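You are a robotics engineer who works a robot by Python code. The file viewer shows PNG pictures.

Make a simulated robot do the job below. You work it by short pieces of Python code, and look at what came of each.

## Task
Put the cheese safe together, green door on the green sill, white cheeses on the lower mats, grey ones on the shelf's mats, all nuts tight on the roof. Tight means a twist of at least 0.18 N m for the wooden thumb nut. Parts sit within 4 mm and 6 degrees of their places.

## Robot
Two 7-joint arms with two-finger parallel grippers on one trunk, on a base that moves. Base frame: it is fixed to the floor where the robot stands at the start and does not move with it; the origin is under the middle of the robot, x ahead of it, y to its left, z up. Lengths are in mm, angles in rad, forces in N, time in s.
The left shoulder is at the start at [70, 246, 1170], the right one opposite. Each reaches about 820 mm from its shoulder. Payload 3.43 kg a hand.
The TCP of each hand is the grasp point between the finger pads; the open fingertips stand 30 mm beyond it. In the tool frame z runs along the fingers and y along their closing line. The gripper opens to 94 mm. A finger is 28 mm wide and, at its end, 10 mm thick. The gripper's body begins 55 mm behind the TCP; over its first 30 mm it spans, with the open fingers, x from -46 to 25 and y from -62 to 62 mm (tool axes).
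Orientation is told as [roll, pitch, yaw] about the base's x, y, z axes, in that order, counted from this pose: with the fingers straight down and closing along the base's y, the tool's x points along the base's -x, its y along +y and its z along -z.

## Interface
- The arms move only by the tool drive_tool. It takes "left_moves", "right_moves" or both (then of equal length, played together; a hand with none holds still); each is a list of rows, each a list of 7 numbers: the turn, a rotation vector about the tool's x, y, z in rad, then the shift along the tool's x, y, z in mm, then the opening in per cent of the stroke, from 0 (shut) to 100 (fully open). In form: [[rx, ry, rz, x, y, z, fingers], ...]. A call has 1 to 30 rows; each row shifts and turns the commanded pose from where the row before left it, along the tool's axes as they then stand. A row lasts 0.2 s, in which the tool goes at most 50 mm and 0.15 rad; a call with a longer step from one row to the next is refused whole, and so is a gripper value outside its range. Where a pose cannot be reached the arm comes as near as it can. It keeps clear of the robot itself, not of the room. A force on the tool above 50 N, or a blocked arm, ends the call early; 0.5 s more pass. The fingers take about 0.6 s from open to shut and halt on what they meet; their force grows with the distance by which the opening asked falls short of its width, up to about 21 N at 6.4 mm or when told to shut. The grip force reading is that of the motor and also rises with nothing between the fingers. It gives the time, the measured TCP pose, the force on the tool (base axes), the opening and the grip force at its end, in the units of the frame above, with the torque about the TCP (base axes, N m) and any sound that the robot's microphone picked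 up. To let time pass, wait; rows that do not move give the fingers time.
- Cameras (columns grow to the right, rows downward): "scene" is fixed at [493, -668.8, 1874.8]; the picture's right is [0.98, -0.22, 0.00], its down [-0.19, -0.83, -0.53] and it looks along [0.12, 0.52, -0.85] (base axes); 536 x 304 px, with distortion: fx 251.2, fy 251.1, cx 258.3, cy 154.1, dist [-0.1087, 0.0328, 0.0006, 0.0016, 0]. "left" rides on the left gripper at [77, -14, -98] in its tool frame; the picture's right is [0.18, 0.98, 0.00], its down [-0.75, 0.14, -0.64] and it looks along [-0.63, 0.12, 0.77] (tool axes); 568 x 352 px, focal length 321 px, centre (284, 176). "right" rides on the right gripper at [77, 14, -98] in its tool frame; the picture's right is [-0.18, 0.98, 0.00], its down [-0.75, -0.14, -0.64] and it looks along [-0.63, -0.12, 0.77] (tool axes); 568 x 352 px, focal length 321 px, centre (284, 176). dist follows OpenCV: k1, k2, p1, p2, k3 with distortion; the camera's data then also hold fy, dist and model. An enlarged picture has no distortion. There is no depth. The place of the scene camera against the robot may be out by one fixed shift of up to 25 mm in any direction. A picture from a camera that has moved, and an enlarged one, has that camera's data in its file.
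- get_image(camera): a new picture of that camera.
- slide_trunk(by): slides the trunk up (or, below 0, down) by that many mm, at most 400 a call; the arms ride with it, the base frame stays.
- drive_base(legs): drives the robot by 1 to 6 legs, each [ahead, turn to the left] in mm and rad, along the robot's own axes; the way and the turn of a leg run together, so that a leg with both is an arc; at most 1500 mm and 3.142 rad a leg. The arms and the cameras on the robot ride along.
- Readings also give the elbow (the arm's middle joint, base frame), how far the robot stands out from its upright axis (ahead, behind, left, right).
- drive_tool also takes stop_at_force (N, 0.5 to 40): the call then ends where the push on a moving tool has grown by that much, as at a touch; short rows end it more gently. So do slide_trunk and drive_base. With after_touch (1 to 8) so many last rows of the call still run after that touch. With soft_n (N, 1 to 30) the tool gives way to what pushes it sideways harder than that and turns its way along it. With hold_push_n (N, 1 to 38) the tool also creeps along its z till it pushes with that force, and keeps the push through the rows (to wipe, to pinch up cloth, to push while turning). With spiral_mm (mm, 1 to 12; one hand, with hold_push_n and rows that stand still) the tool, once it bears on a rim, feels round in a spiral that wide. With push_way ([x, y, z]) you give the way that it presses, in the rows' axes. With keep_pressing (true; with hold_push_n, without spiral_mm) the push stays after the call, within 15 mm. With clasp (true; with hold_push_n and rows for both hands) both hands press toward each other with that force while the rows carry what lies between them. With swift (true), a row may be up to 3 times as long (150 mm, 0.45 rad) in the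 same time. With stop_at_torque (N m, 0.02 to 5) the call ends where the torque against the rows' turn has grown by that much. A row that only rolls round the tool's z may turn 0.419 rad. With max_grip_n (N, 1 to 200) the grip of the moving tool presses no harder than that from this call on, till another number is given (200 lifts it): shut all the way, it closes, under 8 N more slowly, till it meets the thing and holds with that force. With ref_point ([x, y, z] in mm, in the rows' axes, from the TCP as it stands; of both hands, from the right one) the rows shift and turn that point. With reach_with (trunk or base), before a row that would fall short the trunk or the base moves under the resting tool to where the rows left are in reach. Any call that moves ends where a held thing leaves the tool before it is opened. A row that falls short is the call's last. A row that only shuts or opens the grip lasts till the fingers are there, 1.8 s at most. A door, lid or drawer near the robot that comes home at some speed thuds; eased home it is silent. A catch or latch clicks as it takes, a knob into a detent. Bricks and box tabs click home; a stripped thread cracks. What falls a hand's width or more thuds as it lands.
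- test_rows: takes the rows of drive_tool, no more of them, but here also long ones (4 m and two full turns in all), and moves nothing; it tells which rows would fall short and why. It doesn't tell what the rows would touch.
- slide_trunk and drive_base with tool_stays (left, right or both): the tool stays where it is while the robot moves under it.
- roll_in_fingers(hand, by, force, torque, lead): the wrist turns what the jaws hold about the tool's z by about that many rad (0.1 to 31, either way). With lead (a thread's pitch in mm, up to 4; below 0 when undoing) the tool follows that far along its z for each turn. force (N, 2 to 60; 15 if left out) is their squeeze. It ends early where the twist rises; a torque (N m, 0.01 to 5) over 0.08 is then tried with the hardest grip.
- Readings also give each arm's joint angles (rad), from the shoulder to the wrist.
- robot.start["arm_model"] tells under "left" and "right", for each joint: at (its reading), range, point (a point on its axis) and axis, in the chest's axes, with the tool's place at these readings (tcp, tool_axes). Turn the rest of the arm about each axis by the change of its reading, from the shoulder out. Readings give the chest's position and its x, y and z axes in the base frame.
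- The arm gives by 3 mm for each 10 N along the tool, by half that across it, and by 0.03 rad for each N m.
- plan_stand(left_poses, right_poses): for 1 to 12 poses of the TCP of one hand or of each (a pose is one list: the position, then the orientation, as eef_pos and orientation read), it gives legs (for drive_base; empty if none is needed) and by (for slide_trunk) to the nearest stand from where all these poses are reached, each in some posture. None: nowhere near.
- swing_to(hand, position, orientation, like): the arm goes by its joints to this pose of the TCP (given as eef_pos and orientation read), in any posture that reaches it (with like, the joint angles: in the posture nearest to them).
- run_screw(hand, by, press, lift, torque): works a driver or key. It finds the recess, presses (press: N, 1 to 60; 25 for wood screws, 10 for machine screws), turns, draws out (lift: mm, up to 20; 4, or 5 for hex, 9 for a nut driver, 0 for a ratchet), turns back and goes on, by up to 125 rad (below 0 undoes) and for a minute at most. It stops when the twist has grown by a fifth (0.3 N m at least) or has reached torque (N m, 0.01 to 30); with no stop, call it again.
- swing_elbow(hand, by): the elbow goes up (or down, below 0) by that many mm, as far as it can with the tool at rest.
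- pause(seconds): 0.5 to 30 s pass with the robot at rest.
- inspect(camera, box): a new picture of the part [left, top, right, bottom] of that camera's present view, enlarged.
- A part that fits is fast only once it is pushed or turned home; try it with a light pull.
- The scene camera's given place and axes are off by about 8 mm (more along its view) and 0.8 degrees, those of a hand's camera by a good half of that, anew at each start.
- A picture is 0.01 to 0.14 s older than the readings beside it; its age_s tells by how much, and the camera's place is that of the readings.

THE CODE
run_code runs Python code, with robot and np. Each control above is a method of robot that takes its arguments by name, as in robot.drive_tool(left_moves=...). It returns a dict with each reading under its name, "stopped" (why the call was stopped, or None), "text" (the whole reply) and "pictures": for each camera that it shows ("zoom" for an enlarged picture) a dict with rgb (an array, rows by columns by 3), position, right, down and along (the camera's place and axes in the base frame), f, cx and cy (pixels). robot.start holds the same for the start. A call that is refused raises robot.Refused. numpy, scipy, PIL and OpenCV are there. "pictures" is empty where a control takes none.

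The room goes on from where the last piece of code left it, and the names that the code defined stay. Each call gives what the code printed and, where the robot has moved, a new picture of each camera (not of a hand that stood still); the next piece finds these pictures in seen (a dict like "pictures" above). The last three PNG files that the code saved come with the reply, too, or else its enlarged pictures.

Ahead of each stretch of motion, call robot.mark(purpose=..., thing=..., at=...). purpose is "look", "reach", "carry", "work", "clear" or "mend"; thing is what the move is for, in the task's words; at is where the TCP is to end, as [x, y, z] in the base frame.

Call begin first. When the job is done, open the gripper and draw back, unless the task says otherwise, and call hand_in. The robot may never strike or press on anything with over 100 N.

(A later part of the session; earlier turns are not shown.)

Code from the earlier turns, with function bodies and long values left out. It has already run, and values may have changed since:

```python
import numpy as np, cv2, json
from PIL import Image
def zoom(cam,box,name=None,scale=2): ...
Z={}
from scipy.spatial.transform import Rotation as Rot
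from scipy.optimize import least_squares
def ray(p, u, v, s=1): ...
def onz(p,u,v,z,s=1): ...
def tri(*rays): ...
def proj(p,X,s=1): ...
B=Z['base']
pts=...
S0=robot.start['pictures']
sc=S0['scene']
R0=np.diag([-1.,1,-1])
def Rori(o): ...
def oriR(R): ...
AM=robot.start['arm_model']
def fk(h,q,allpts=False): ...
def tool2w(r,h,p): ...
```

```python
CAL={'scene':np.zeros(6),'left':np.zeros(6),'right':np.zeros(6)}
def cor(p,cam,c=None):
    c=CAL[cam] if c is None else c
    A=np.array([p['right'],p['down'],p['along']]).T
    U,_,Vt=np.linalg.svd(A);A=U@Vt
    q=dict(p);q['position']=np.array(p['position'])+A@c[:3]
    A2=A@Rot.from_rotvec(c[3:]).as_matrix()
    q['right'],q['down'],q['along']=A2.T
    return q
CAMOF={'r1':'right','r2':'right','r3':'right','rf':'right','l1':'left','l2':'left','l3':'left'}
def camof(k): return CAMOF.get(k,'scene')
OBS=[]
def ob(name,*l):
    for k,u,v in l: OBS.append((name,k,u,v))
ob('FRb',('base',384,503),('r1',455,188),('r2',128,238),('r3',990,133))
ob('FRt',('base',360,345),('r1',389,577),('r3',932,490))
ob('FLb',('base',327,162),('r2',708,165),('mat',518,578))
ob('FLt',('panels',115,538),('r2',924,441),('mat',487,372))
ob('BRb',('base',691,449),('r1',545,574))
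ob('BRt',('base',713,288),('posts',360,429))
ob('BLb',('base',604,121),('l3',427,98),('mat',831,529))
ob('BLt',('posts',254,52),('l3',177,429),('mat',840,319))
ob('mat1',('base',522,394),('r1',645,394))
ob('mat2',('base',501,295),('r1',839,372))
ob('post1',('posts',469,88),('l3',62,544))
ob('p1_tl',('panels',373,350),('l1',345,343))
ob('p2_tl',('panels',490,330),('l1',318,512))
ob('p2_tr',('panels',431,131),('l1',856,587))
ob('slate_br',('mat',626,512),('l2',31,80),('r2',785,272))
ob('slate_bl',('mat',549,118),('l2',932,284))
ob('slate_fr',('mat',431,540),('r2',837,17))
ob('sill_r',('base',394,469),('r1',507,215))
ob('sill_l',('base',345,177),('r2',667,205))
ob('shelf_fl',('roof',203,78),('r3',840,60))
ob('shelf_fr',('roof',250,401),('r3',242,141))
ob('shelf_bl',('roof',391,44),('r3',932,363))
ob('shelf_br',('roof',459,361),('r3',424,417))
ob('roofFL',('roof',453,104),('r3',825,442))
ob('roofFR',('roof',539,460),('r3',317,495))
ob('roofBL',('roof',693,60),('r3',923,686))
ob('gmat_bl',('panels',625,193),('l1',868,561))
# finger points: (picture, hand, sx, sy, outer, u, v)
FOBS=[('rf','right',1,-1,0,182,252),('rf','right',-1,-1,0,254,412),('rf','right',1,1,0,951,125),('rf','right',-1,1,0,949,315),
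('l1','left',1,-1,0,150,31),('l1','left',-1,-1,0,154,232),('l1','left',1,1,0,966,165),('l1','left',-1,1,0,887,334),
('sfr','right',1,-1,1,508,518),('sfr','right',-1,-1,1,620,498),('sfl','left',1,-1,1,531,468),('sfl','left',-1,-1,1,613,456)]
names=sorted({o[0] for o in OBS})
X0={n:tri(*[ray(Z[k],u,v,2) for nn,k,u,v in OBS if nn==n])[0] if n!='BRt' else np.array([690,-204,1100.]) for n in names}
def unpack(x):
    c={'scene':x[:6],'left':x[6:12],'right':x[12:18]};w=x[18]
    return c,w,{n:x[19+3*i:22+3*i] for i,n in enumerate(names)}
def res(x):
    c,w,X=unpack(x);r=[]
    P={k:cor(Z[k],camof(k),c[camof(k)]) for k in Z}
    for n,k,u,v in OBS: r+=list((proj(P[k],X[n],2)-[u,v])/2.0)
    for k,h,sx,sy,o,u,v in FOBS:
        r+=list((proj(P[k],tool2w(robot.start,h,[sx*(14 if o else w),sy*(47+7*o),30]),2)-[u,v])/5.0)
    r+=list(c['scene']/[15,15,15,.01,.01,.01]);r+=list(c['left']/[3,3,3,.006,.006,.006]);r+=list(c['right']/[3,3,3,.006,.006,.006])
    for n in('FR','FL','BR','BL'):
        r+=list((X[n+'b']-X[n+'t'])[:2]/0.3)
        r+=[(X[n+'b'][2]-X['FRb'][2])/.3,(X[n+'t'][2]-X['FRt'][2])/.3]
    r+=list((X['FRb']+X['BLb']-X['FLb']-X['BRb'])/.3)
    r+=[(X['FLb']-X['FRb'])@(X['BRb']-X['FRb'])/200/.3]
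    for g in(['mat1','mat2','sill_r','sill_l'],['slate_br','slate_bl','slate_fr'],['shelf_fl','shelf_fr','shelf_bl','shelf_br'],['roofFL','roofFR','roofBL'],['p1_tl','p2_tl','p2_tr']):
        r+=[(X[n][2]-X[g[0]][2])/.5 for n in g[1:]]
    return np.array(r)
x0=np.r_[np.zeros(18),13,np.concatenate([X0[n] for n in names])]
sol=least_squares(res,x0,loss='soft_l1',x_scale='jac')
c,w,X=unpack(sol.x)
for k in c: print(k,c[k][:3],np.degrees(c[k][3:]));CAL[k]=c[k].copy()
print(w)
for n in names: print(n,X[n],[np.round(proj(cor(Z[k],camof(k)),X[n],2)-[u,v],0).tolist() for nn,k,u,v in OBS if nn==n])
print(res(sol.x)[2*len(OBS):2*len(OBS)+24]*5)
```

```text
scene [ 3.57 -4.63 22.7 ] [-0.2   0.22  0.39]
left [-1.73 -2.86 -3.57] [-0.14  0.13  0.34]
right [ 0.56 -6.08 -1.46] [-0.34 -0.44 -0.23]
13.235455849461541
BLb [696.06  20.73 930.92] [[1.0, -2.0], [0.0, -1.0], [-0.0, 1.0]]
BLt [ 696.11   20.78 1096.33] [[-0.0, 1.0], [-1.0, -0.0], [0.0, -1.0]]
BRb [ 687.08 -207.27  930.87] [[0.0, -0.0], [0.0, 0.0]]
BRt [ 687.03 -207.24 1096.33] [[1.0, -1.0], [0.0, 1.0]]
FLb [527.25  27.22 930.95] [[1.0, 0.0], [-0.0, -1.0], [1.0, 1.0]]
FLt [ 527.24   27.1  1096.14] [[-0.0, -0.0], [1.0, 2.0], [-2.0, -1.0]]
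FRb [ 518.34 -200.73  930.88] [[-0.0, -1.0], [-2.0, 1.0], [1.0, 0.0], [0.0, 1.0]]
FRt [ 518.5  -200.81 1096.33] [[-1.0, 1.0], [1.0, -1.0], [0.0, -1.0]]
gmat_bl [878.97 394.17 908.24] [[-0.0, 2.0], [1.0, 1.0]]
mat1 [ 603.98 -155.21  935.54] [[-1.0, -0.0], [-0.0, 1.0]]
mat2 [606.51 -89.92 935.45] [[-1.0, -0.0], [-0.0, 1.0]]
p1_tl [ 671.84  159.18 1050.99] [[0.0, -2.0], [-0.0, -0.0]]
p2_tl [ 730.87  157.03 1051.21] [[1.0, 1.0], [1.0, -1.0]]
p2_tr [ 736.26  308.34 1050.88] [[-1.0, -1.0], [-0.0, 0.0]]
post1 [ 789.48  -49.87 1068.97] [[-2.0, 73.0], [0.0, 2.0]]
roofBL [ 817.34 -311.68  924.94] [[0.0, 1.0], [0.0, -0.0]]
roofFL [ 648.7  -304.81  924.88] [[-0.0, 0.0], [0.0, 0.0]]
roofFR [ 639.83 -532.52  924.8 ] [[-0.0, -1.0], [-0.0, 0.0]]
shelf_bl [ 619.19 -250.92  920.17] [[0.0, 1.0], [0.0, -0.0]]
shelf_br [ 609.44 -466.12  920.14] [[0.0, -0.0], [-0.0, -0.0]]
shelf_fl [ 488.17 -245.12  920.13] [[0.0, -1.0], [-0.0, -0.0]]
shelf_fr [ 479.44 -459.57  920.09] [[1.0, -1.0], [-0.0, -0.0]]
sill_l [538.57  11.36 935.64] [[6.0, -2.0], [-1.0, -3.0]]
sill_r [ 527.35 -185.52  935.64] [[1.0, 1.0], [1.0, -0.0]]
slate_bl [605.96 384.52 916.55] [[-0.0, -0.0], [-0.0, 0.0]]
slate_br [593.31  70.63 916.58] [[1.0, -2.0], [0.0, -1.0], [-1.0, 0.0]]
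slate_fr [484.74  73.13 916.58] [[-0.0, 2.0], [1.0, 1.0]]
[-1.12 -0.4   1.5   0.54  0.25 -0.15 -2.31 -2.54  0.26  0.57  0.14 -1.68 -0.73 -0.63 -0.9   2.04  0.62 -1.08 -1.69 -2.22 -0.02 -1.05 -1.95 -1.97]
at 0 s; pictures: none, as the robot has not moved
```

```python
OBS=[o for o in OBS if o[0]!='post1']
ob('post2',('posts',505,189),('l3',62,544))
names=sorted({o[0] for o in OBS})
X0={n:X.get(n,np.array([790,-50,1070.])) for n in names}
x0=np.r_[sol.x[:19],np.concatenate([X0[n] for n in names])]
sol=least_squares(res,x0,loss='soft_l1',x_scale='jac')
c,w,X=unpack(sol.x)
for k in c: print(k,c[k][:3],np.degrees(c[k][3:]));CAL[k]=c[k].copy()
for n in('post2','FRt','FLt','BRt','BLt'):print(n,X[n],[np.round(proj(cor(Z[k],camof(k)),X[n],2)-[u,v],0).tolist() for nn,k,u,v in OBS if nn==n])
C=lambda k: cor(Z[k],camof(k))
zt=X['post2'][2]
for u,v in[(469,88),(505,189),(544,299),(586,416)]: print('post',onz(C('posts'),u,v,zt,2))
for u,v in[(566,446),(619,436),(605,391),(522,586),(570,579)]: print('p4',onz(C('posts'),u,v,zt if v<500 else 911,2))
for u,v in[(621,69),(716,344),(522,82),(610,358),(322,145),(373,350)]: print('panel',onz(C('panels'),u,v,1051,2))
for u,v in[(595,545),(692,532),(375,533)]: print('panelbot',onz(C('panels'),u,v,911,2))
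for u,v in[(829,600),(790,280),(756,20)]: print('edge',onz(C('robot'),u,v,908,2))
for zz in(200,250,300): print('robot front',onz(C('robot'),692,350,zz,2),onz(C('robot'),676,212,zz,2),onz(C('robot'),610,468,zz,2),onz(C('robot'),440,505,zz,2))
print('handle',onz(C('robot'),757,70,800,2), onz(C('r1'),0,0,800,2))
Z['p12']=zoom('scene',[285,103,313,128],'a.png')
Z['p34']=zoom('scene',[290,128,320,152],'b.png')
Z['pan2']=zoom('scene',[262,58,302,118],'c.png')
```

```text
scene [ 3.66 -4.94 22.28] [-0.22  0.22  0.37]
left [-1.81 -2.82 -3.52] [-0.12  0.16  0.38]
right [ 0.54 -6.07 -1.44] [-0.34 -0.43 -0.25]
post2 [ 806.88  -62.55 1056.35] [[-1.0, 1.0], [0.0, 1.0]]
FRt [ 518.58 -200.8  1096.25] [[-1.0, 1.0], [1.0, -1.0], [0.0, -1.0]]
FLt [ 527.22   27.15 1096.07] [[-0.0, -0.0], [1.0, 2.0], [-2.0, -1.0]]
BRt [ 687.15 -207.16 1096.26] [[1.0, -1.0], [0.0, 1.0]]
BLt [ 696.09   20.87 1096.25] [[-1.0, 1.0], [-0.0, -0.0], [0.0, -0.0]]
post [ 810.08    6.66 1056.35]
post [ 807.54  -61.88 1056.35]
post [ 804.87 -131.47 1056.35]
post [ 802.46 -200.37 1056.35]
p4 [ 787.91 -213.98 1056.35]
p4 [ 813.81 -214.4  1056.35]
p4 [ 815.86 -189.09 1056.35]
p4 [ 789.21 -211.47  911.  ]
p4 [ 815.24 -213.27  911.  ]
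panel [ 847.51  332.8  1051.  ]
panel [ 836.26  123.76 1051.  ]
panel [ 792.97  334.63 1051.  ]
panel [ 783.02  126.42 1051.  ]
panel [ 678.26  309.9  1051.  ]
panel [ 671.5   158.08 1051.  ]
panelbot [785.96 128.4  911.  ]
panelbot [839.74 125.32 911.  ]
panelbot [671.95 163.81 911.  ]
edge [ 436.16 -552.86  908.  ]
edge [ 446.93 -304.88  908.  ]
edge [456.22 -40.35 908.  ]
robot front [ 253.86 -115.43  200.  ] [254.43 101.29 200.  ] [ 126.51 -250.6   200.  ] [ -99.19 -246.17  200.  ]
robot front [ 261.29 -131.67  250.  ] [261.84  78.52 250.  ] [ 137.77 -262.77  250.  ] [ -81.12 -258.47  250.  ]
robot front [ 268.71 -147.91  300.  ] [269.24  55.75 300.  ] [ 149.03 -274.93  300.  ] [ -63.05 -270.77  300.  ]
handle [443.36 -32.15 800.  ] [ 479.01 -378.03  800.  ]
at 0 s; pictures: a.png, b.png, c.png
```

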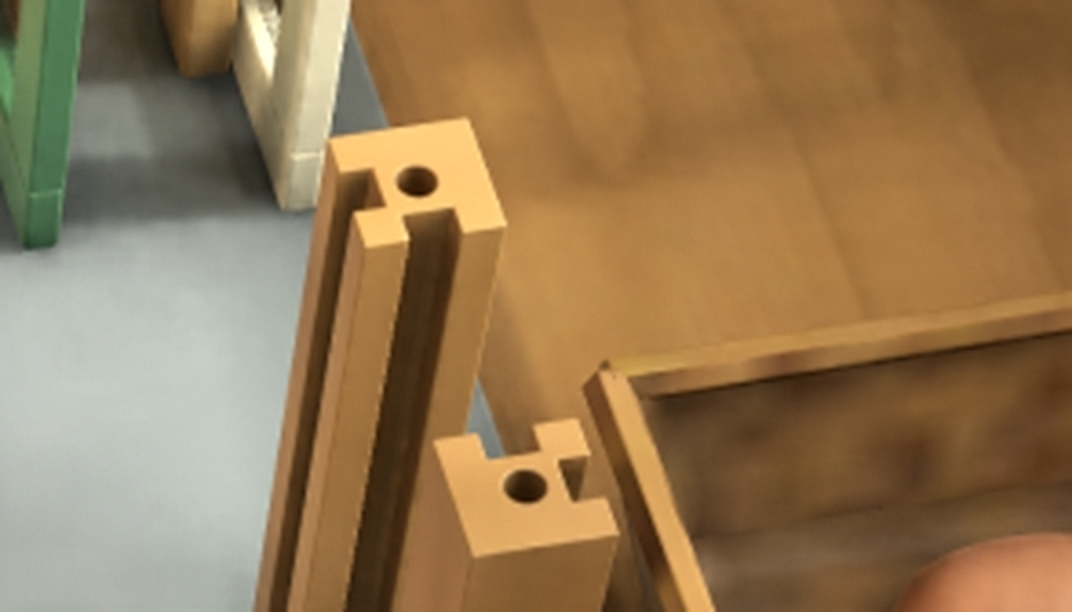

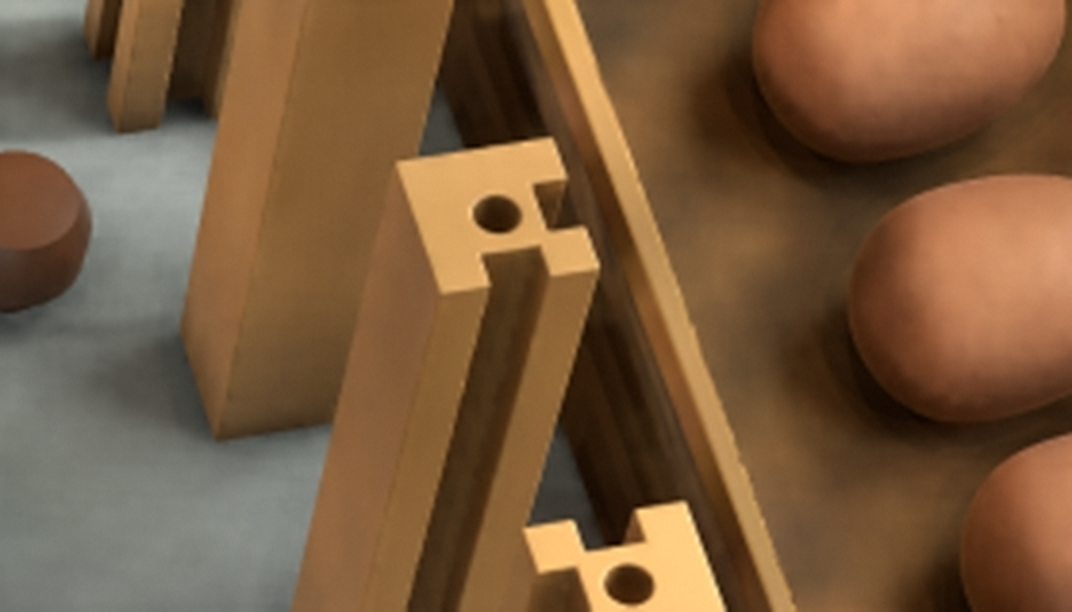

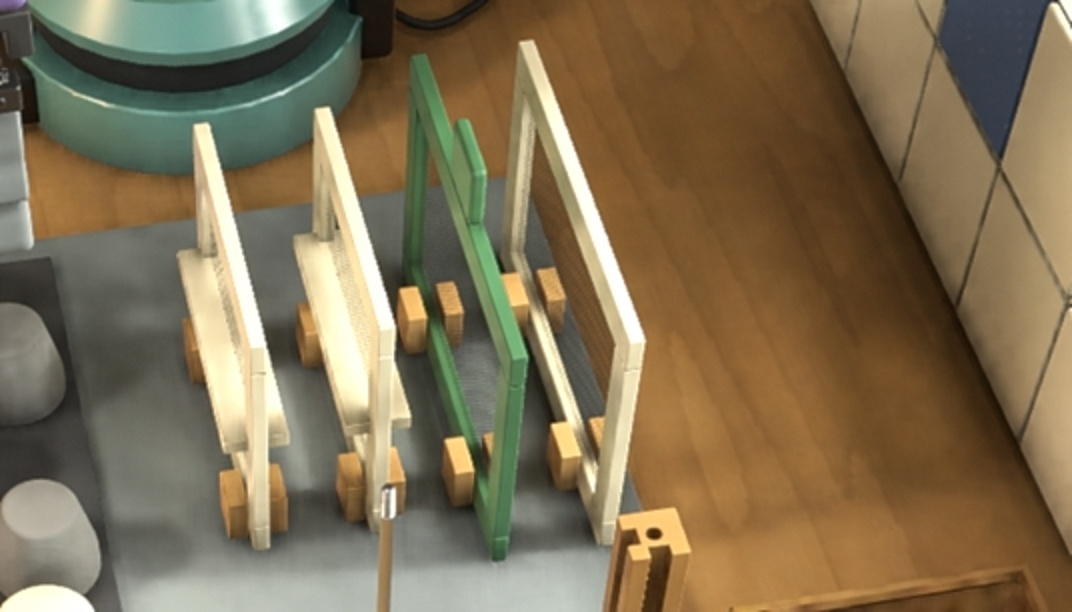

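```python
Z['cab']=zoom('right',[0,0,290,110],'a.png');CAMOF['cab']='right'
Z['cab2']=zoom('right',[280,0,568,110],'b.png');CAMOF['cab2']='right'
Z['strip']=zoom('scene',[150,40,260,260],'c.png')
for zz in(0,400,800): print(onz(C('mat'),360,474,zz,2),onz(C('sfl'),292,232,zz,2))
```

```text
[407.93 890.66   0.  ] [ 445.29 1791.14    0.  ]
[427.77 558.21 400.  ] [ 457.09 1264.88  400.  ]
[447.6  225.75 800.  ] [468.88 738.61 800.  ]
at 0 s; pictures: a.png, b.png, c.png
```

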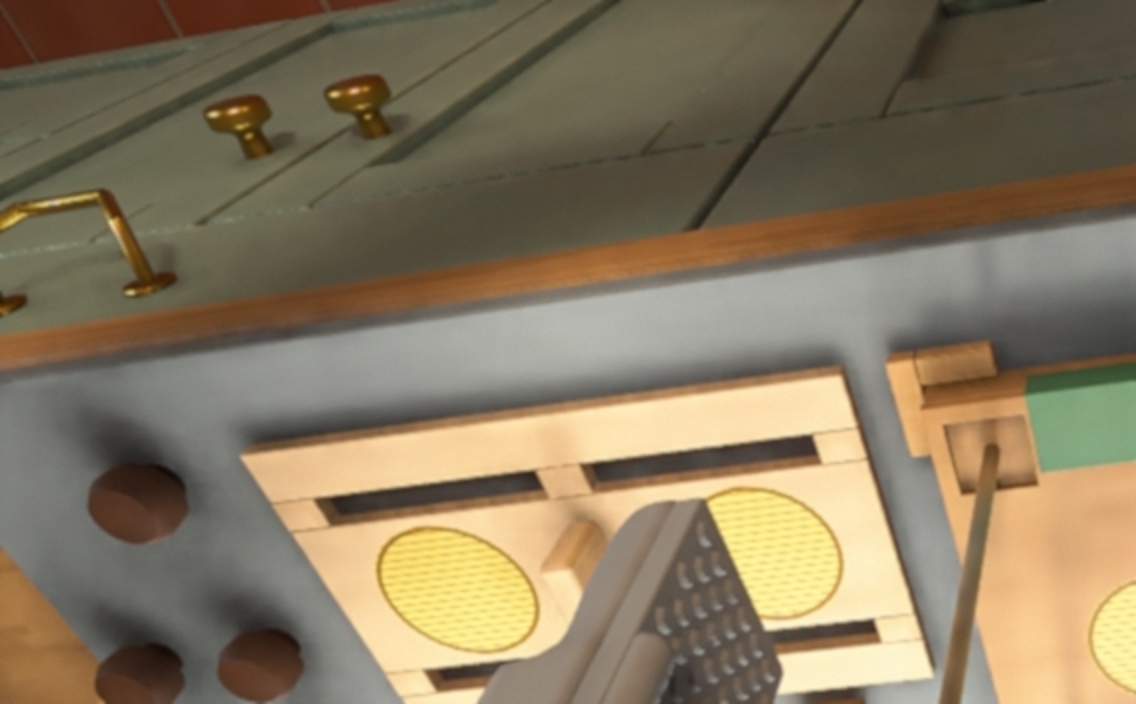

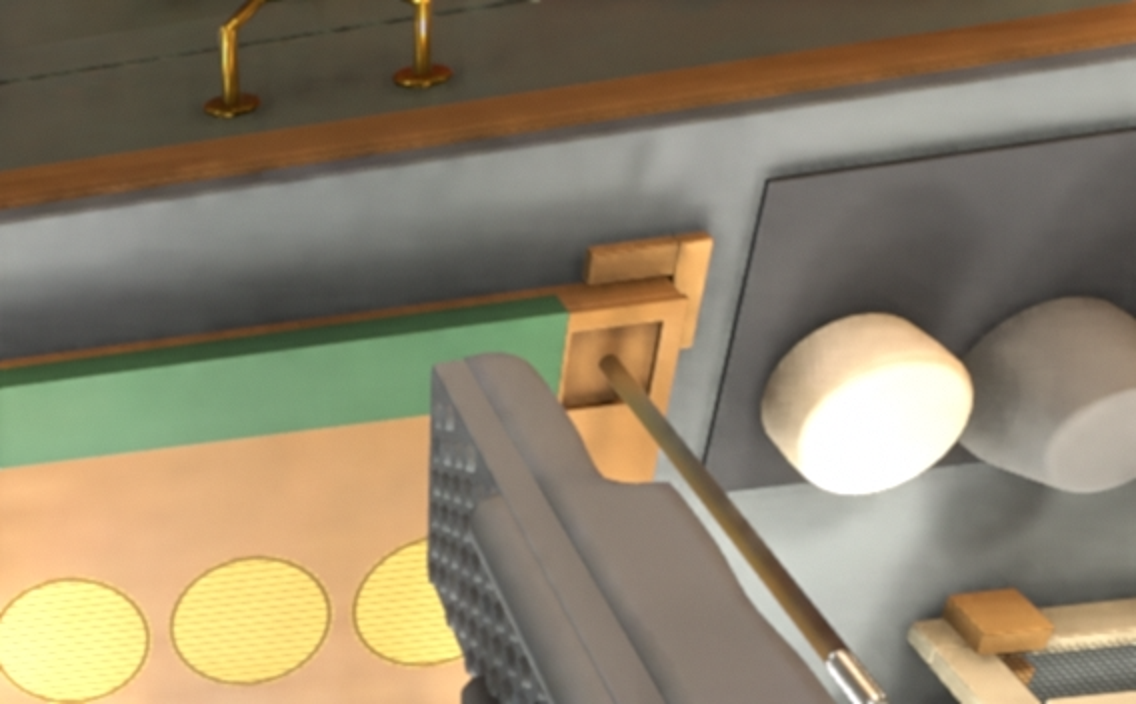

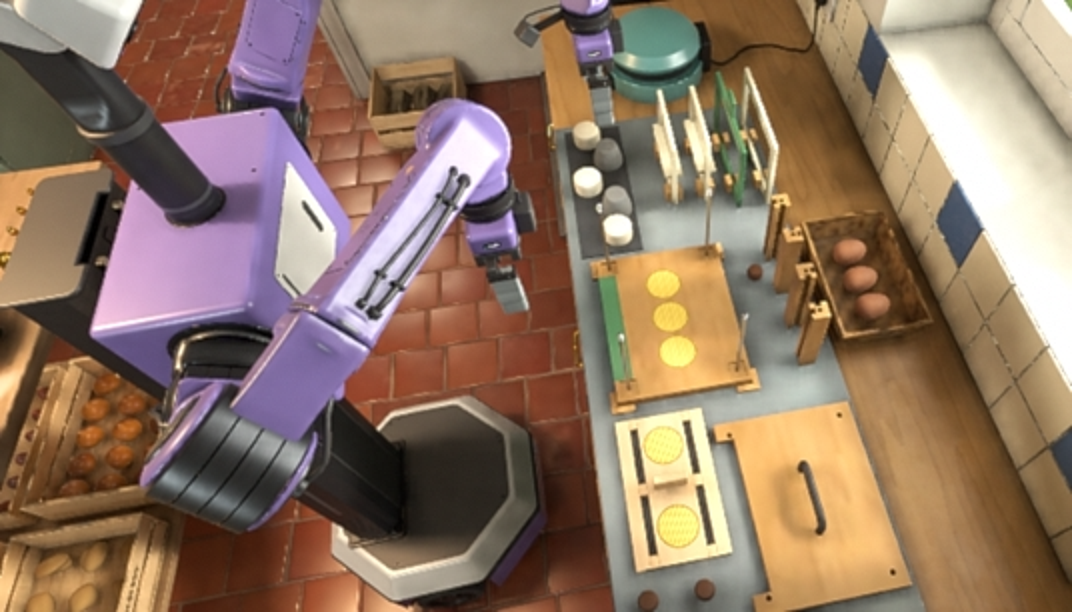

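```python
for zz in(0,80,100,120): print('door bottom',zz,onz(C('cab'),0,69,zz,2),onz(C('cab'),380,2,zz,2))
print('handle bend',tri(ray(C('cab2'),228,28,2),ray(C('robot'),758,98,2)))
hz=tri(ray(C('cab2'),228,28,2),ray(C('robot'),758,98,2))[0][2]
print('plates',onz(C('cab2'),232,102,hz,2),onz(C('cab2'),422,74,hz,2),onz(C('cab'),150,284,hz,2))
PSI=np.radians(-2.22)
def Rz(a): return Rot.from_euler('z',a).as_matrix()
def ik(h,pos,R,chest,q0,wq=0.5):
    rg=np.array(AM[h]['range'])
    def f(q):
        T,Rt,P=fk(h,q,True)
        return np.r_[(T+chest-pos),300*Rot.from_matrix(Rt@R.T).as_rotvec(),wq*(q-q0)]
    s=least_squares(f,np.clip(q0,rg[:,0]+.021,rg[:,1]-.021),bounds=(rg[:,0]+.02,rg[:,1]-.02))
    return s.x,np.linalg.norm(s.fun[:6])
def follow(h,q,cur,poses,chest):
    for nm,p,yaw in poses:
        p=np.array(p,float)
        for t in np.linspace(0,1,7)[1:]:
            q,e=ik(h,cur[0]+(p-cur[0])*t,Rori([0,0,cur[1]+(yaw-cur[1])*t]),chest,q)
        cur=(p,yaw);print(h,nm,p,round(yaw,2),q,'err %.1f'%e,'elbow',(fk(h,q,True)[2][3]+chest).round())
ch=np.array([180,0,1255.])
follow('right',np.array(AM['right']['at']),(np.array([581,-135,1292.]),0),[('p4',[802,-200,1055],PSI),('BR',[687,-207,1250],PSI),('p3',[805,-131,1055],PSI),('FL',[527,27,1250],PSI),('FL',[527,27,1075],PSI),('p2',[807,-62,1055],PSI),('FR',[518,-200,1250],PSI),('FR',[518,-200,1075],PSI),('p1',[810,7,1055],PSI),('shelf',[549,-355,955],PSI),('roof',[732,-420,960],PSI+1.57),('roofup',[607,-90,1180],PSI+1.57),('roof',[732,-420,960],PSI-1.57),('roofup',[607,-90,1180],PSI-1.57)],ch)
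follow('left',np.array(AM['left']['at']),(np.array([739,187,1268.]),0),[('p1',[810,7,1055],PSI),('BL',[696,21,1250],PSI),('back',[842,228,1065],PSI-1.57),('backup',[691,-93,1240],PSI-1.57),('door',[523,-87,1250],PSI-1.57),('door',[523,-87,1100],PSI-1.57),('ch',[530,340,950],PSI-1.57),('ch',[604,-155,970],PSI-1.57),('side',[603,-204,1240],PSI),('back',[842,228,1065],PSI+1.57),('backup',[691,-93,1240],PSI+1.57),('door',[523,-87,1250],PSI+1.57),('door',[523,-87,1100],PSI+1.57),('ch',[530,340,950],PSI+1.57),('ch',[604,-155,970],PSI+1.57)],ch)
```

```text
door bottom 0 [  441.87 -1244.79     0.  ] [ 456.6  -850.89    0.  ]
door bottom 80 [  434.38 -1175.65    80.  ] [ 448.21 -805.94   80.  ]
door bottom 100 [  432.51 -1158.37   100.  ] [ 446.11 -794.7   100.  ]
door bottom 120 [  430.63 -1141.09   120.  ] [ 444.01 -783.47  120.  ]
handle bend (array([440.5 , -70.27, 809.48]), [0.48675244889481384, 0.48675244889479957])
plates [465.75 -70.51 809.48] [468.77  -2.65 809.48] [ 448.21 -545.63  809.48]
right p4 [ 802. -200. 1055.] -0.04 [ 1.89  0.46  0.98  1.17  1.57  1.53 -2.98] err 1.5 elbow [ 512. -352. 1324.]
right BR [ 687. -207. 1250.] -0.04 [ 2.42  0.69  0.98  1.62  1.57  1.91 -2.98] err 1.6 elbow [ 421. -412. 1423.]
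right p3 [ 805. -131. 1055.] -0.04 [ 1.85  0.29  1.01  1.07  1.59  1.56 -2.92] err 0.0 elbow [ 528. -305. 1319.]
right FL [ 527.   27. 1250.] -0.04 [ 2.35  0.29  1.4   1.82  1.75  1.78 -2.23] err 0.0 elbow [ 457. -301. 1452.]
right FL [ 527.   27. 1075.] -0.04 [ 2.07  0.23  1.2   2.    1.55  1.39 -1.9 ] err 0.0 elbow [ 508. -286. 1384.]
right p2 [ 807.  -62. 1055.] -0.04 [ 1.81  0.1   1.02  0.91  1.62  1.59 -2.89] err 0.0 elbow [ 536. -249. 1310.]
right FR [ 518. -200. 1250.] -0.04 [ 2.66  1.04  1.06  2.24  1.58  2.01 -2.69] err 0.0 elbow [ 341. -482. 1399.]
right FR [ 518. -200. 1075.] -0.04 [ 2.33  1.09  0.85  2.44  1.3   1.56 -2.36] err 0.0 elbow [ 375. -493. 1346.]
right p1 [ 810.    7. 1055.] -0.04 [ 1.72 -0.15  1.07  0.58  1.57  1.7  -2.96] err 0.0 elbow [ 531. -176. 1282.]
right shelf [ 549. -355.  955.] -0.04 [ 2.07  1.54  0.71  2.21  0.92  1.51 -2.85] err 0.0 elbow [ 285. -535. 1249.]
right roof [ 732. -420.  960.] 1.53 [ 2.   -0.04 -0.57  1.36  1.   -1.   -2.02] err 0.0 elbow [ 524. -251. 1352.]
right roofup [ 607.  -90. 1180.] 1.53 [ 2.95 -0.13  0.38  1.93  0.37 -1.16 -0.85] err 0.0 elbow [ 332. -197. 1530.]
right roof [ 732. -420.  960.] -1.61 [ 2.01 -0.02 -0.54  1.36  0.95 -0.98  1.14] err 0.0 elbow [ 523. -257. 1356.]
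right roofup [ 607.  -90. 1180.] -1.61 [ 2.95 -0.13  0.38  1.93  0.37 -1.16  2.29] err 0.0 elbow [ 332. -197. 1530.]
left p1 [ 810.    7. 1055.] -0.04 [ 1.93 -0.34  0.25  0.67  0.3  -1.48  0.83] err 0.0 elbow [ 513.  143. 1323.]
left BL [ 696.   21. 1250.] -0.04 [ 2.66 -0.2   0.44  1.3   0.43 -1.58  0.92] err 0.0 elbow [ 403.  176. 1492.]
left back [ 842.  228. 1065.] -1.61 [ 1.96  0.22  0.54  0.86 -0.19 -1.47 -0.93] err 0.0 elbow [ 524.  294. 1341.]
left backup [ 691.  -93. 1240.] -1.61 [ 2.37 -0.29  0.81  0.94  0.18 -1.77 -0.24] err 0.0 elbow [ 453.  144. 1436.]
left door [ 523.  -87. 1250.] -1.61 [ 2.8  -0.09  1.    1.65  0.18 -1.48 -0.11] err 0.0 elbow [ 360.  196. 1520.]
left door [ 523.  -87. 1100.] -1.61 [ 2.65 -0.25  0.9   1.82 -0.05 -1.   -0.22] err 0.0 elbow [ 396.  152. 1488.]
left ch [530. 340. 950.] -1.61 [ 2.55  0.44 -0.2   2.28 -0.87 -0.34 -1.01] err 0.0 elbow [ 418.  375. 1455.]
left ch [ 604. -155.  970.] -1.61 [ 1.92 -0.38  0.89  1.24 -0.57 -1.16 -0.  ] err 0.0 elbow [ 500.  117. 1327.]
left side [ 603. -204. 1240.] -0.04 [ 2.03 -0.38  1.57  0.87 -0.41 -2.1   1.96] err 6.4 elbow [ 481.  111. 1370.]
left back [ 842.  228. 1065.] 1.53 [ 1.76  0.39  1.14  0.86 -0.68 -1.7   2.45] err 0.0 elbow [ 525.  332. 1295.]
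left backup [ 691.  -93. 1240.] 1.53 [ 2.31 -0.23  0.94  0.94  0.04 -1.81  2.98] err 0.0 elbow [ 466.  157. 1428.]
left door [ 523.  -87. 1250.] 1.53 [ 2.84 -0.12  0.97  1.65  0.23 -1.47  2.98] err 0.0 elbow [ 350.  189. 1522.]
left door [ 523.  -87. 1100.] 1.53 [ 2.69 -0.28  0.88  1.82  0.02 -0.98  2.85] err 0.0 elbow [ 386.  144. 1491.]
left ch [530. 340. 950.] 1.53 [ 2.54  0.4  -0.21  2.28 -0.77 -0.31  2.04] err 0.0 elbow [ 423.  364. 1457.]
left ch [ 604. -155.  970.] 1.53 [ 2.   -0.38  0.81  1.28 -0.44 -1.06  2.98] err 18.5 elbow [ 495.  119. 1345.]
at 0 s; pictures: none, as the robot has not moved
```

```python
LOG=[]
KEYS=['eef_pos','orientation','ft_force','ft_torque','grip_width','grip_force','joint angles']
ST=dict(robot.start)
def upd(r,h=None,show=True):
    for k in r:
        if k not in('pictures','text'): ST[k]=r[k]
    LOG.append(r)
    if show:
        print('t',r.get('t'),'stopped:',r.get('stopped'))
        for hh in([h] if h else['left','right']):
            print(' ',hh,*[f"{k}={r.get(hh+'_'+k)}" for k in KEYS])
        ex=[l for l in r['text'].split('\n') if not l.startswith(('left_','right_','t:','trunk travel','robot x','stands out','chest','at '))]
        if ex: print('  >>',' | '.join(ex))
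    return r
POSE={k:(np.array(robot.start[camof(k)+'_eef_pos']),Rori(robot.start[camof(k)+'_orientation'])) for k in CAMOF}
def snap(key,cam,box=None,name=None):
    if box is None:
        r=robot.get_image(camera=cam);p=r['pictures'][cam]
        if name: Image.fromarray(p['rgb']).resize((p['rgb'].shape[1]*2,p['rgb'].shape[0]*2),Image.BICUBIC).save(name)
    else: p=zoom(cam,[int(round(b)) for b in box],name)
    Z[key]=p;CAMOF[key]=cam
    if cam!='scene': POSE[key]=(np.array(ST[cam+'_eef_pos']),Rori(ST[cam+'_orientation']))
    return p
snap('R0','right');snap('L0','left')
robot.mark(purpose='reach',thing='corner post of the cheese safe',at=[401,-135,1287])
r=upd(robot.slide_trunk(by=80))
snap('R1','right');snap('L1','left')
robot.mark(purpose='reach',thing='corner post of the cheese safe',at=[576,-135,1287])
r=upd(robot.drive_base(legs=[[175,0]]))
print(r['text'])
snap('R2','right',name='a.png');snap('L2','left',name='b.png')
```

```text
t 1.6 stopped: None
  left eef_pos=[560.2, 186.9, 1261.7] orientation=[0.002, 0.0, 0.0] ft_force=[-0.8, 0.1, 0.1] ft_torque=[-0.01, -0.03, -0.01] grip_width=94.0 grip_force=0.1 joint angles=[2.648, 0.044, 0.225, 1.299, 0.344, -1.637, 0.7]
  right eef_pos=[402.3, -135.6, 1286.4] orientation=[0.001, 0.001, 0.0] ft_force=[-0.2, -0.2, -0.9] ft_torque=[0.0, 0.02, 0.01] grip_width=93.9 grip_force=0.0 joint angles=[2.601, 0.677, 1.082, 1.883, 1.73, 1.934, -2.758]
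t 7.4 stopped: stopped in leg 1: the robot was blocked (the scanner: something stands in the base's way); the commanded pose is now the measured one
  left eef_pos=[717.4, 187.2, 1263.6] orientation=[0.002, 0.0, 0.0] ft_force=[-0.1, -0.4, -0.7] ft_torque=[0.02, 0.0, -0.01] grip_width=94.0 grip_force=0.0 joint angles=[2.648, 0.044, 0.225, 1.297, 0.344, -1.639, 0.7]
  right eef_pos=[558.5, -135.3, 1286.4] orientation=[0.001, -0.001, 0.0] ft_force=[0.5, 0.3, -0.2] ft_torque=[-0.05, 0.01, -0.03] grip_width=93.9 grip_force=0.1 joint angles=[2.601, 0.677, 1.082, 1.883, 1.73, 1.936, -2.759]
  >> stops so far: 1 | stopped in leg 1: the robot was blocked (the scanner: something stands in the base's way); the commanded pose is now the measured one
t: 7.4
left_eef_pos: [717.4, 187.2, 1263.6]
left_orientation: [0.002, 0.0, 0.0]
left_ft_force: [-0.1, -0.4, -0.7]
left_ft_torque: [0.02, 0.0, -0.01]
left_grip_width: 94.0
left_grip_force: 0.0
left_joint angles: [2.648, 0.044, 0.225, 1.297, 0.344, -1.639, 0.7]
left_elbow: [387.7, 250.8, 1491.2]
right_eef_pos: [558.5, -135.3, 1286.4]
right_orientation: [0.001, -0.001, 0.0]
right_ft_force: [0.5, 0.3, -0.2]
right_ft_torque: [-0.05, 0.01, -0.03]
right_grip_width: 93.9
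right_grip_force: 0.1
right_joint angles: [2.601, 0.677, 1.082, 1.883, 1.73, 1.936, -2.759]
right_elbow: [363.7, -409.4, 1448.9]
trunk travel left (down, up): [-830.0, 10.0]
robot x, y, heading: [155.7, 2.7, -0.002]
stands out: [620.0, 272.0, 310.0, 482.0]
chest position: [157.2, 0.5, 1250.2]
chest axes: [[1.0, 0.0, -0.0001], [0.0, 1.0, 0.0], [0.0001, 0.0, 1.0]]
stops so far: 1
stopped in leg 1: the robot was blocked (the scanner: something stands in the base's way); the commanded pose is now the measured one
at 7 s; pictures: scene, right, left, a.png, b.png
```

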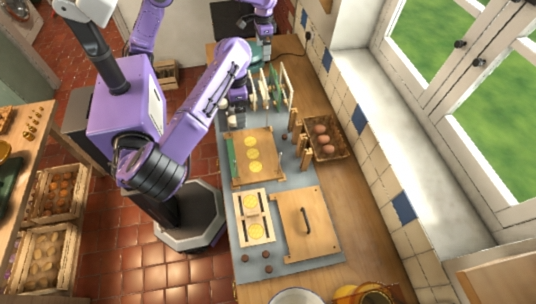

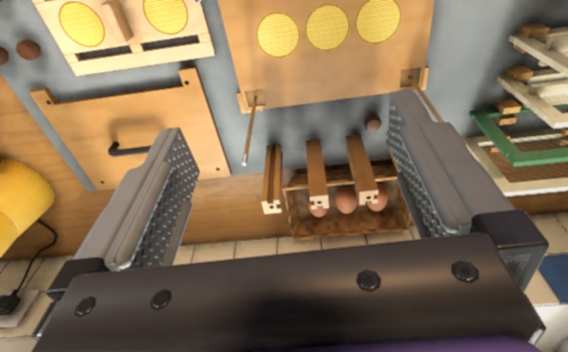

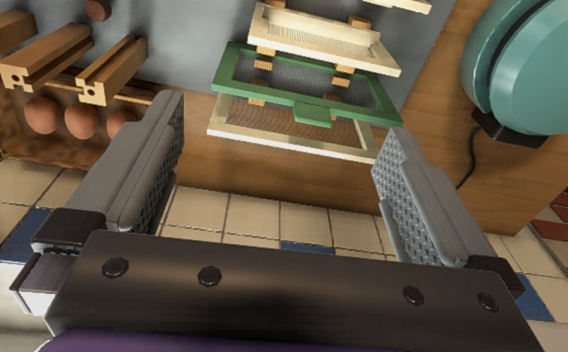

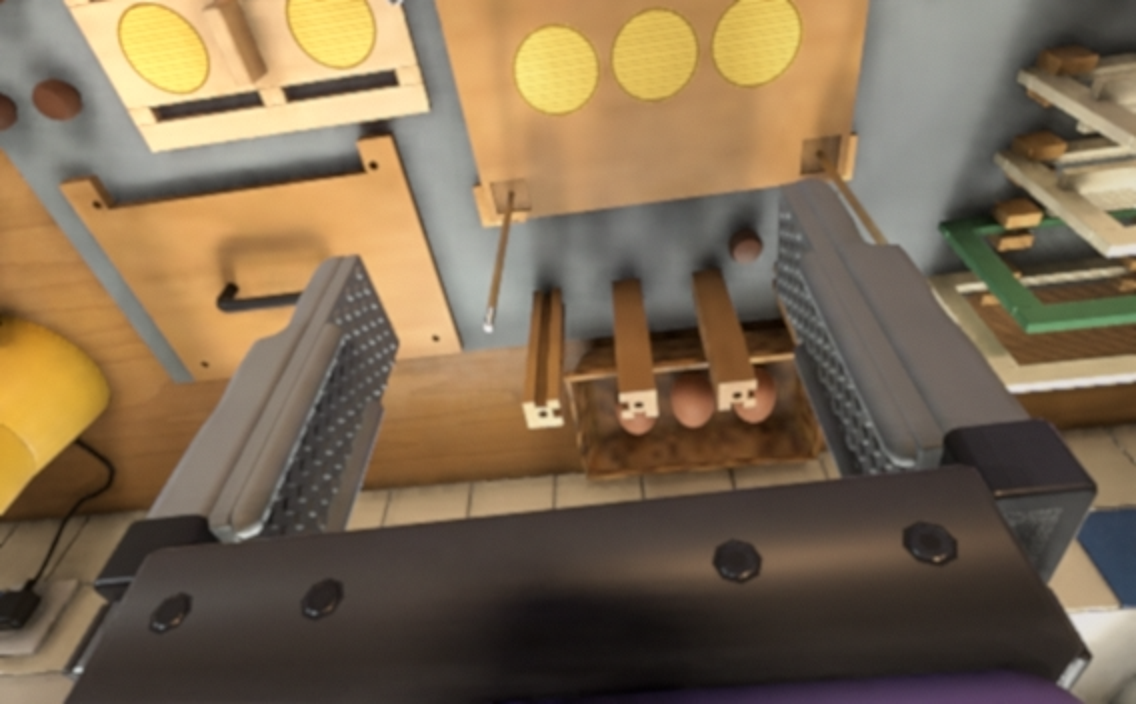

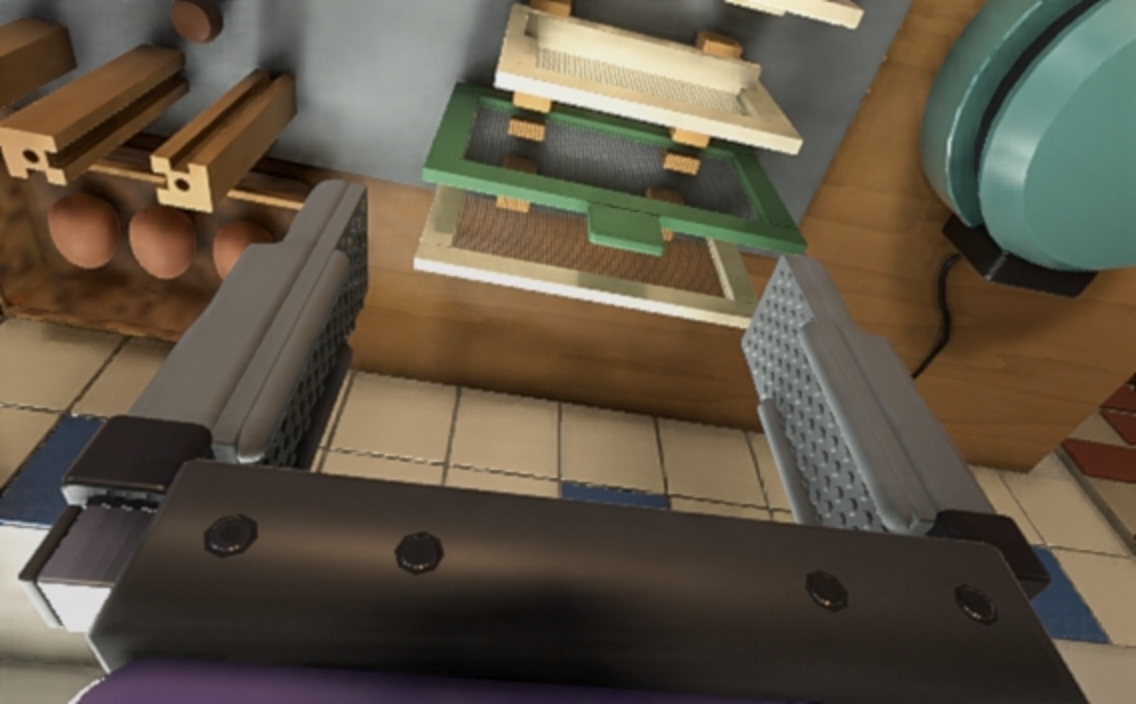

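```python
from scipy.ndimage import map_coordinates, gaussian_filter1d, gaussian_filter
for k in('r1','R0','R1','R2','l1','L0','L1','L2'):
    t,R=POSE[k];p=Z[k];print(k,R.T@(p['position']-t),p['position'],np.round(p['along'],4).tolist(),np.round(p['right'],4).tolist())
def samp(p,Xs):
    uv=proj(p,Xs.reshape(-1,3));im=p['rgb'].astype(float)
    out=np.stack([map_coordinates(im[...,c],[uv[:,1],uv[:,0]],order=1,cval=np.nan) for c in range(3)],-1)
    return out.reshape(Xs.shape[:-1]+(3,))
def circle_fit(k,c,r,mode,search,n=72,iters=3):
    p=C(k);c=np.array(c,float);th=np.linspace(0,2*np.pi,n,endpoint=False);D=np.c_[np.cos(th),np.sin(th),0*th]
    for it in range(iters):
        s=np.arange(max(r-search,0.3),r+search,0.1)
        V=samp(p,c+D[:,None,:]*s[None,:,None]);g=V[...,:2].mean(-1)
        ok=~np.isnan(g).any(1)
        if ok.sum()<n*0.45: return None
        g=g[ok];pix=np.linalg.norm(c-p['position'])/p['f']
        sg=max(3,pix*6)
        if mode=='ring': sc_=gaussian_filter1d(g,max(sg,6),axis=1,order=2,mode='nearest')
        elif mode=='dark': sc_=gaussian_filter1d(g,sg,axis=1,order=1,mode='nearest')
        else: sc_=np.linalg.norm(gaussian_filter1d(V[ok],sg,axis=1,order=1,mode='nearest'),axis=-1)
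        rr=s[sc_.argmax(1)];P2=D[ok,:2]*rr[:,None]
        so=least_squares(lambda a:np.r_[np.linalg.norm(P2-a[:2],axis=1)-a[2],(a[2]-r)*.1],[0,0,r],loss='cauchy',f_scale=.3)
        c[:2]+=so.x[:2];inl=np.abs(so.fun[:-1])<max(.5,pix*.6);search=max(search*.55,1.5)
    return c,so.x[2],inl.sum()/n
ctr=np.mean([X[n+'t'] for n in('FR','FL','BR','BL')],0);print(ctr)
FE={'mat1':(X['mat1'],28.5,'ring'),'mat2':(X['mat2'],28.5,'ring'),'mat3':(2*X['mat2']-X['mat1'],28.5,'ring'),
 'sm1':(onz(C('roof'),308,126,920.1,2),28.5,'ring'),'sm2':(onz(C('roof'),341,303,920.1,2),28.5,'ring'),
 'roofFL':(X['roofFL'],4,'dark'),'roofFR':(X['roofFR'],4,'dark'),'roofBL':(X['roofBL'],4,'dark'),'roofBR':(X['roofBL']+X['roofFR']-X['roofFL'],4,'dark')}
for i,(u,v) in enumerate([(469,88),(505,189),(544,299),(586,416)]): FE['post%d'%(i+1)]=(onz(C('posts'),u,v,zt,2),3.75,'dark')
CO=[]  # (feature, picture, u, v, sigma_mm)
def look_feats(tag,cam,fs,verbose=True):
    p=cor(snap(tag,cam),cam);H,W=p['rgb'].shape[:2]
    for f in fs:
        c,r,mode=FE[f];uv=proj(p,c);d=(c-p['position'])@p['along']
        if d<20 or not(0<uv[0]<W and 0<uv[1]<H): continue
        hw=max((r+8)*p['f']/d*1.1,16)
        k=tag+'_'+f;snap(k,cam,[max(uv[0]-hw,0),max(uv[1]-hw,0),min(uv[0]+hw,W),min(uv[1]+hw,H)])
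        add_feat(k,f,verbose)
def add_feat(k,f,verbose=True,thr=.6):
    c,r,mode=FE[f];o=circle_fit(k,c,r,mode,5 if r>10 else 3.2)
    if o is None: return
    good=o[2]>thr and abs(o[1]-r)<(1.2 if r>10 else .7)
    if verbose: print(k,f,o[0]-c,'r %.2f q %.2f'%(o[1],o[2]),good)
    if good: CO.append((f,k,*proj(C(k),o[0])))
look_feats('S2','scene',FE);look_feats('R2','right',FE);look_feats('L2','left',FE)
for k,fs in(('r1',['mat1','mat2','roofFL']),('r3',['sm2','roofFL','roofFR','roofBL']),('l3',['post2']),('L0',['mat3']),('R1',['mat1','mat2','mat3','sm2','sm1']),('L1',['mat3','mat2'])):
    for f in fs: add_feat(k,f)
def blank(): Image.new('RGB',(8,8)).save('z.png')
blank()
```

```text
r1 [ 75.5   14.3  -98.96] [ 325.3 -120.4 1305.7] [0.6315, -0.1181, -0.7663] [0.1839, 0.9829, -0.0]
R0 [ 75.5   14.3  -98.96] [ 325.3 -120.4 1305.7] [0.6315, -0.1181, -0.7663] [0.1839, 0.9829, -0.0]
R1 [ 76.6   13.8  -98.31] [ 325.8 -121.9 1384.8] [0.6305, -0.1156, -0.7675] [0.1833, 0.9831, 0.0026]
R2 [ 76.5   13.3  -99.46] [ 481.9 -122.1 1385.8] [0.6313, -0.1176, -0.7665] [0.1845, 0.9828, 0.0011]
l1 [ 76.7  -13.81 -96.73] [ 482.5  172.7 1279.3] [0.6307, 0.1187, -0.7669] [-0.1838, 0.983, 0.0009]
L0 [ 76.7  -13.81 -96.73] [ 482.5  172.7 1279.3] [0.6307, 0.1187, -0.7669] [-0.1838, 0.983, 0.0009]
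L1 [ 78.4  -14.21 -97.43] [ 481.8  172.5 1359.1] [0.6314, 0.1188, -0.7663] [-0.1842, 0.9829, 0.0007]
L2 [ 78.7  -14.71 -96.53] [ 638.7  172.3 1360.1] [0.6312, 0.1174, -0.7667] [-0.1828, 0.9832, 0.0]
[ 607.26  -89.99 1096.21]
S2_mat1 mat1 [ 0.41 -0.08  0.  ] r 28.31 q 1.00 True
S2_mat2 mat2 [ 0.43 -0.07  0.  ] r 28.32 q 1.00 True
S2_mat3 mat3 [0.53 0.2  0.  ] r 28.30 q 1.00 True
S2_sm1 sm1 [ 0.29 -0.21  0.  ] r 28.49 q 1.00 True
S2_sm2 sm2 [-0.11 -0.12  0.  ] r 28.53 q 1.00 True
S2_roofFL roofFL [-0.13 -0.21  0.  ] r 3.89 q 1.00 True
S2_roofFR roofFR [-0.16 -0.94  0.  ] r 3.91 q 1.00 True
S2_roofBL roofBL [0.37 0.11 0.  ] r 3.92 q 1.00 True
S2_roofBR roofBR [ 0.47 -0.75  0.  ] r 3.95 q 1.00 True
S2_post1 post1 [-0.12  0.23  0.  ] r 3.53 q 1.00 True
S2_post2 post2 [-0.24 -0.64  0.  ] r 3.57 q 1.00 True
S2_post3 post3 [-0.23 -0.34  0.  ] r 3.60 q 1.00 True
S2_post4 post4 [-0.4  -0.83  0.  ] r 3.60 q 1.00 True
R2_mat1 mat1 [ 2.57 -1.45  0.  ] r 28.29 q 1.00 True
R2_mat2 mat2 [ 2.7  -1.39  0.  ] r 28.29 q 1.00 True
R2_mat3 mat3 [ 2.88 -1.19  0.  ] r 28.34 q 0.79 True
R2_sm1 sm1 [ 2.82 -1.85  0.  ] r 28.35 q 0.65 True
R2_sm2 sm2 [ 2.29 -1.08  0.  ] r 28.36 q 1.00 True
R2_roofFL roofFL [ 1.91 -1.22  0.  ] r 3.98 q 1.00 True
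R2_roofFR roofFR [ 1.59 -0.62  0.  ] r 3.87 q 1.00 True
R2_roofBL roofBL [ 2.03 -1.22  0.  ] r 3.99 q 1.00 True
R2_roofBR roofBR [ 1.54 -0.99  0.  ] r 3.92 q 1.00 True
R2_post1 post1 [0.08 0.95 0.  ] r 4.74 q 0.53 False
R2_post2 post2 [ 1.53 -2.58  0.  ] r 3.79 q 1.00 True
R2_post3 post3 [ 1.3  -2.41  0.  ] r 3.77 q 1.00 True
R2_post4 post4 [ 0.77 -2.83  0.  ] r 3.71 q 1.00 True
L2_post1 post1 [ 1.6  -1.16  0.  ] r 3.76 q 1.00 True
L2_post2 post2 [ 1.37 -2.37  0.  ] r 3.77 q 1.00 True
r1 mat1 [ 0.71 -0.43  0.  ] r 28.34 q 1.00 True
r1 mat2 [ 0.89 -0.4   0.  ] r 28.34 q 1.00 True
r1 roofFL [ 0.33 -0.16  0.  ] r 3.52 q 1.00 True
r3 sm2 [ 0.92 -0.32  0.  ] r 28.38 q 1.00 True
r3 roofFL [ 0.31 -0.26  0.  ] r 3.51 q 1.00 True
r3 roofFR [0.07 0.16 0.  ] r 3.52 q 1.00 True
r3 roofBL [ 0.66 -0.29  0.  ] r 3.57 q 1.00 True
l3 post2 [-1.39 -0.36  0.  ] r 3.44 q 1.00 True
L0 mat3 [0.76 0.44 0.  ] r 28.33 q 0.82 True
R1 mat1 [-0.1  -0.64  0.  ] r 28.85 q 1.00 True
R1 mat2 [ 0.22 -0.56  0.  ] r 28.94 q 1.00 True
R1 mat3 [ 0.22 -0.49  0.  ] r 28.93 q 0.81 True
R1 sm2 [0.11 0.15 0.  ] r 28.30 q 1.00 True
R1 sm1 [ 0.6  -0.81  0.  ] r 28.37 q 1.00 True
L1 mat3 [ 1.   -1.38  0.  ] r 28.57 q 0.60 False
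at 7 s; pictures: z.png
```

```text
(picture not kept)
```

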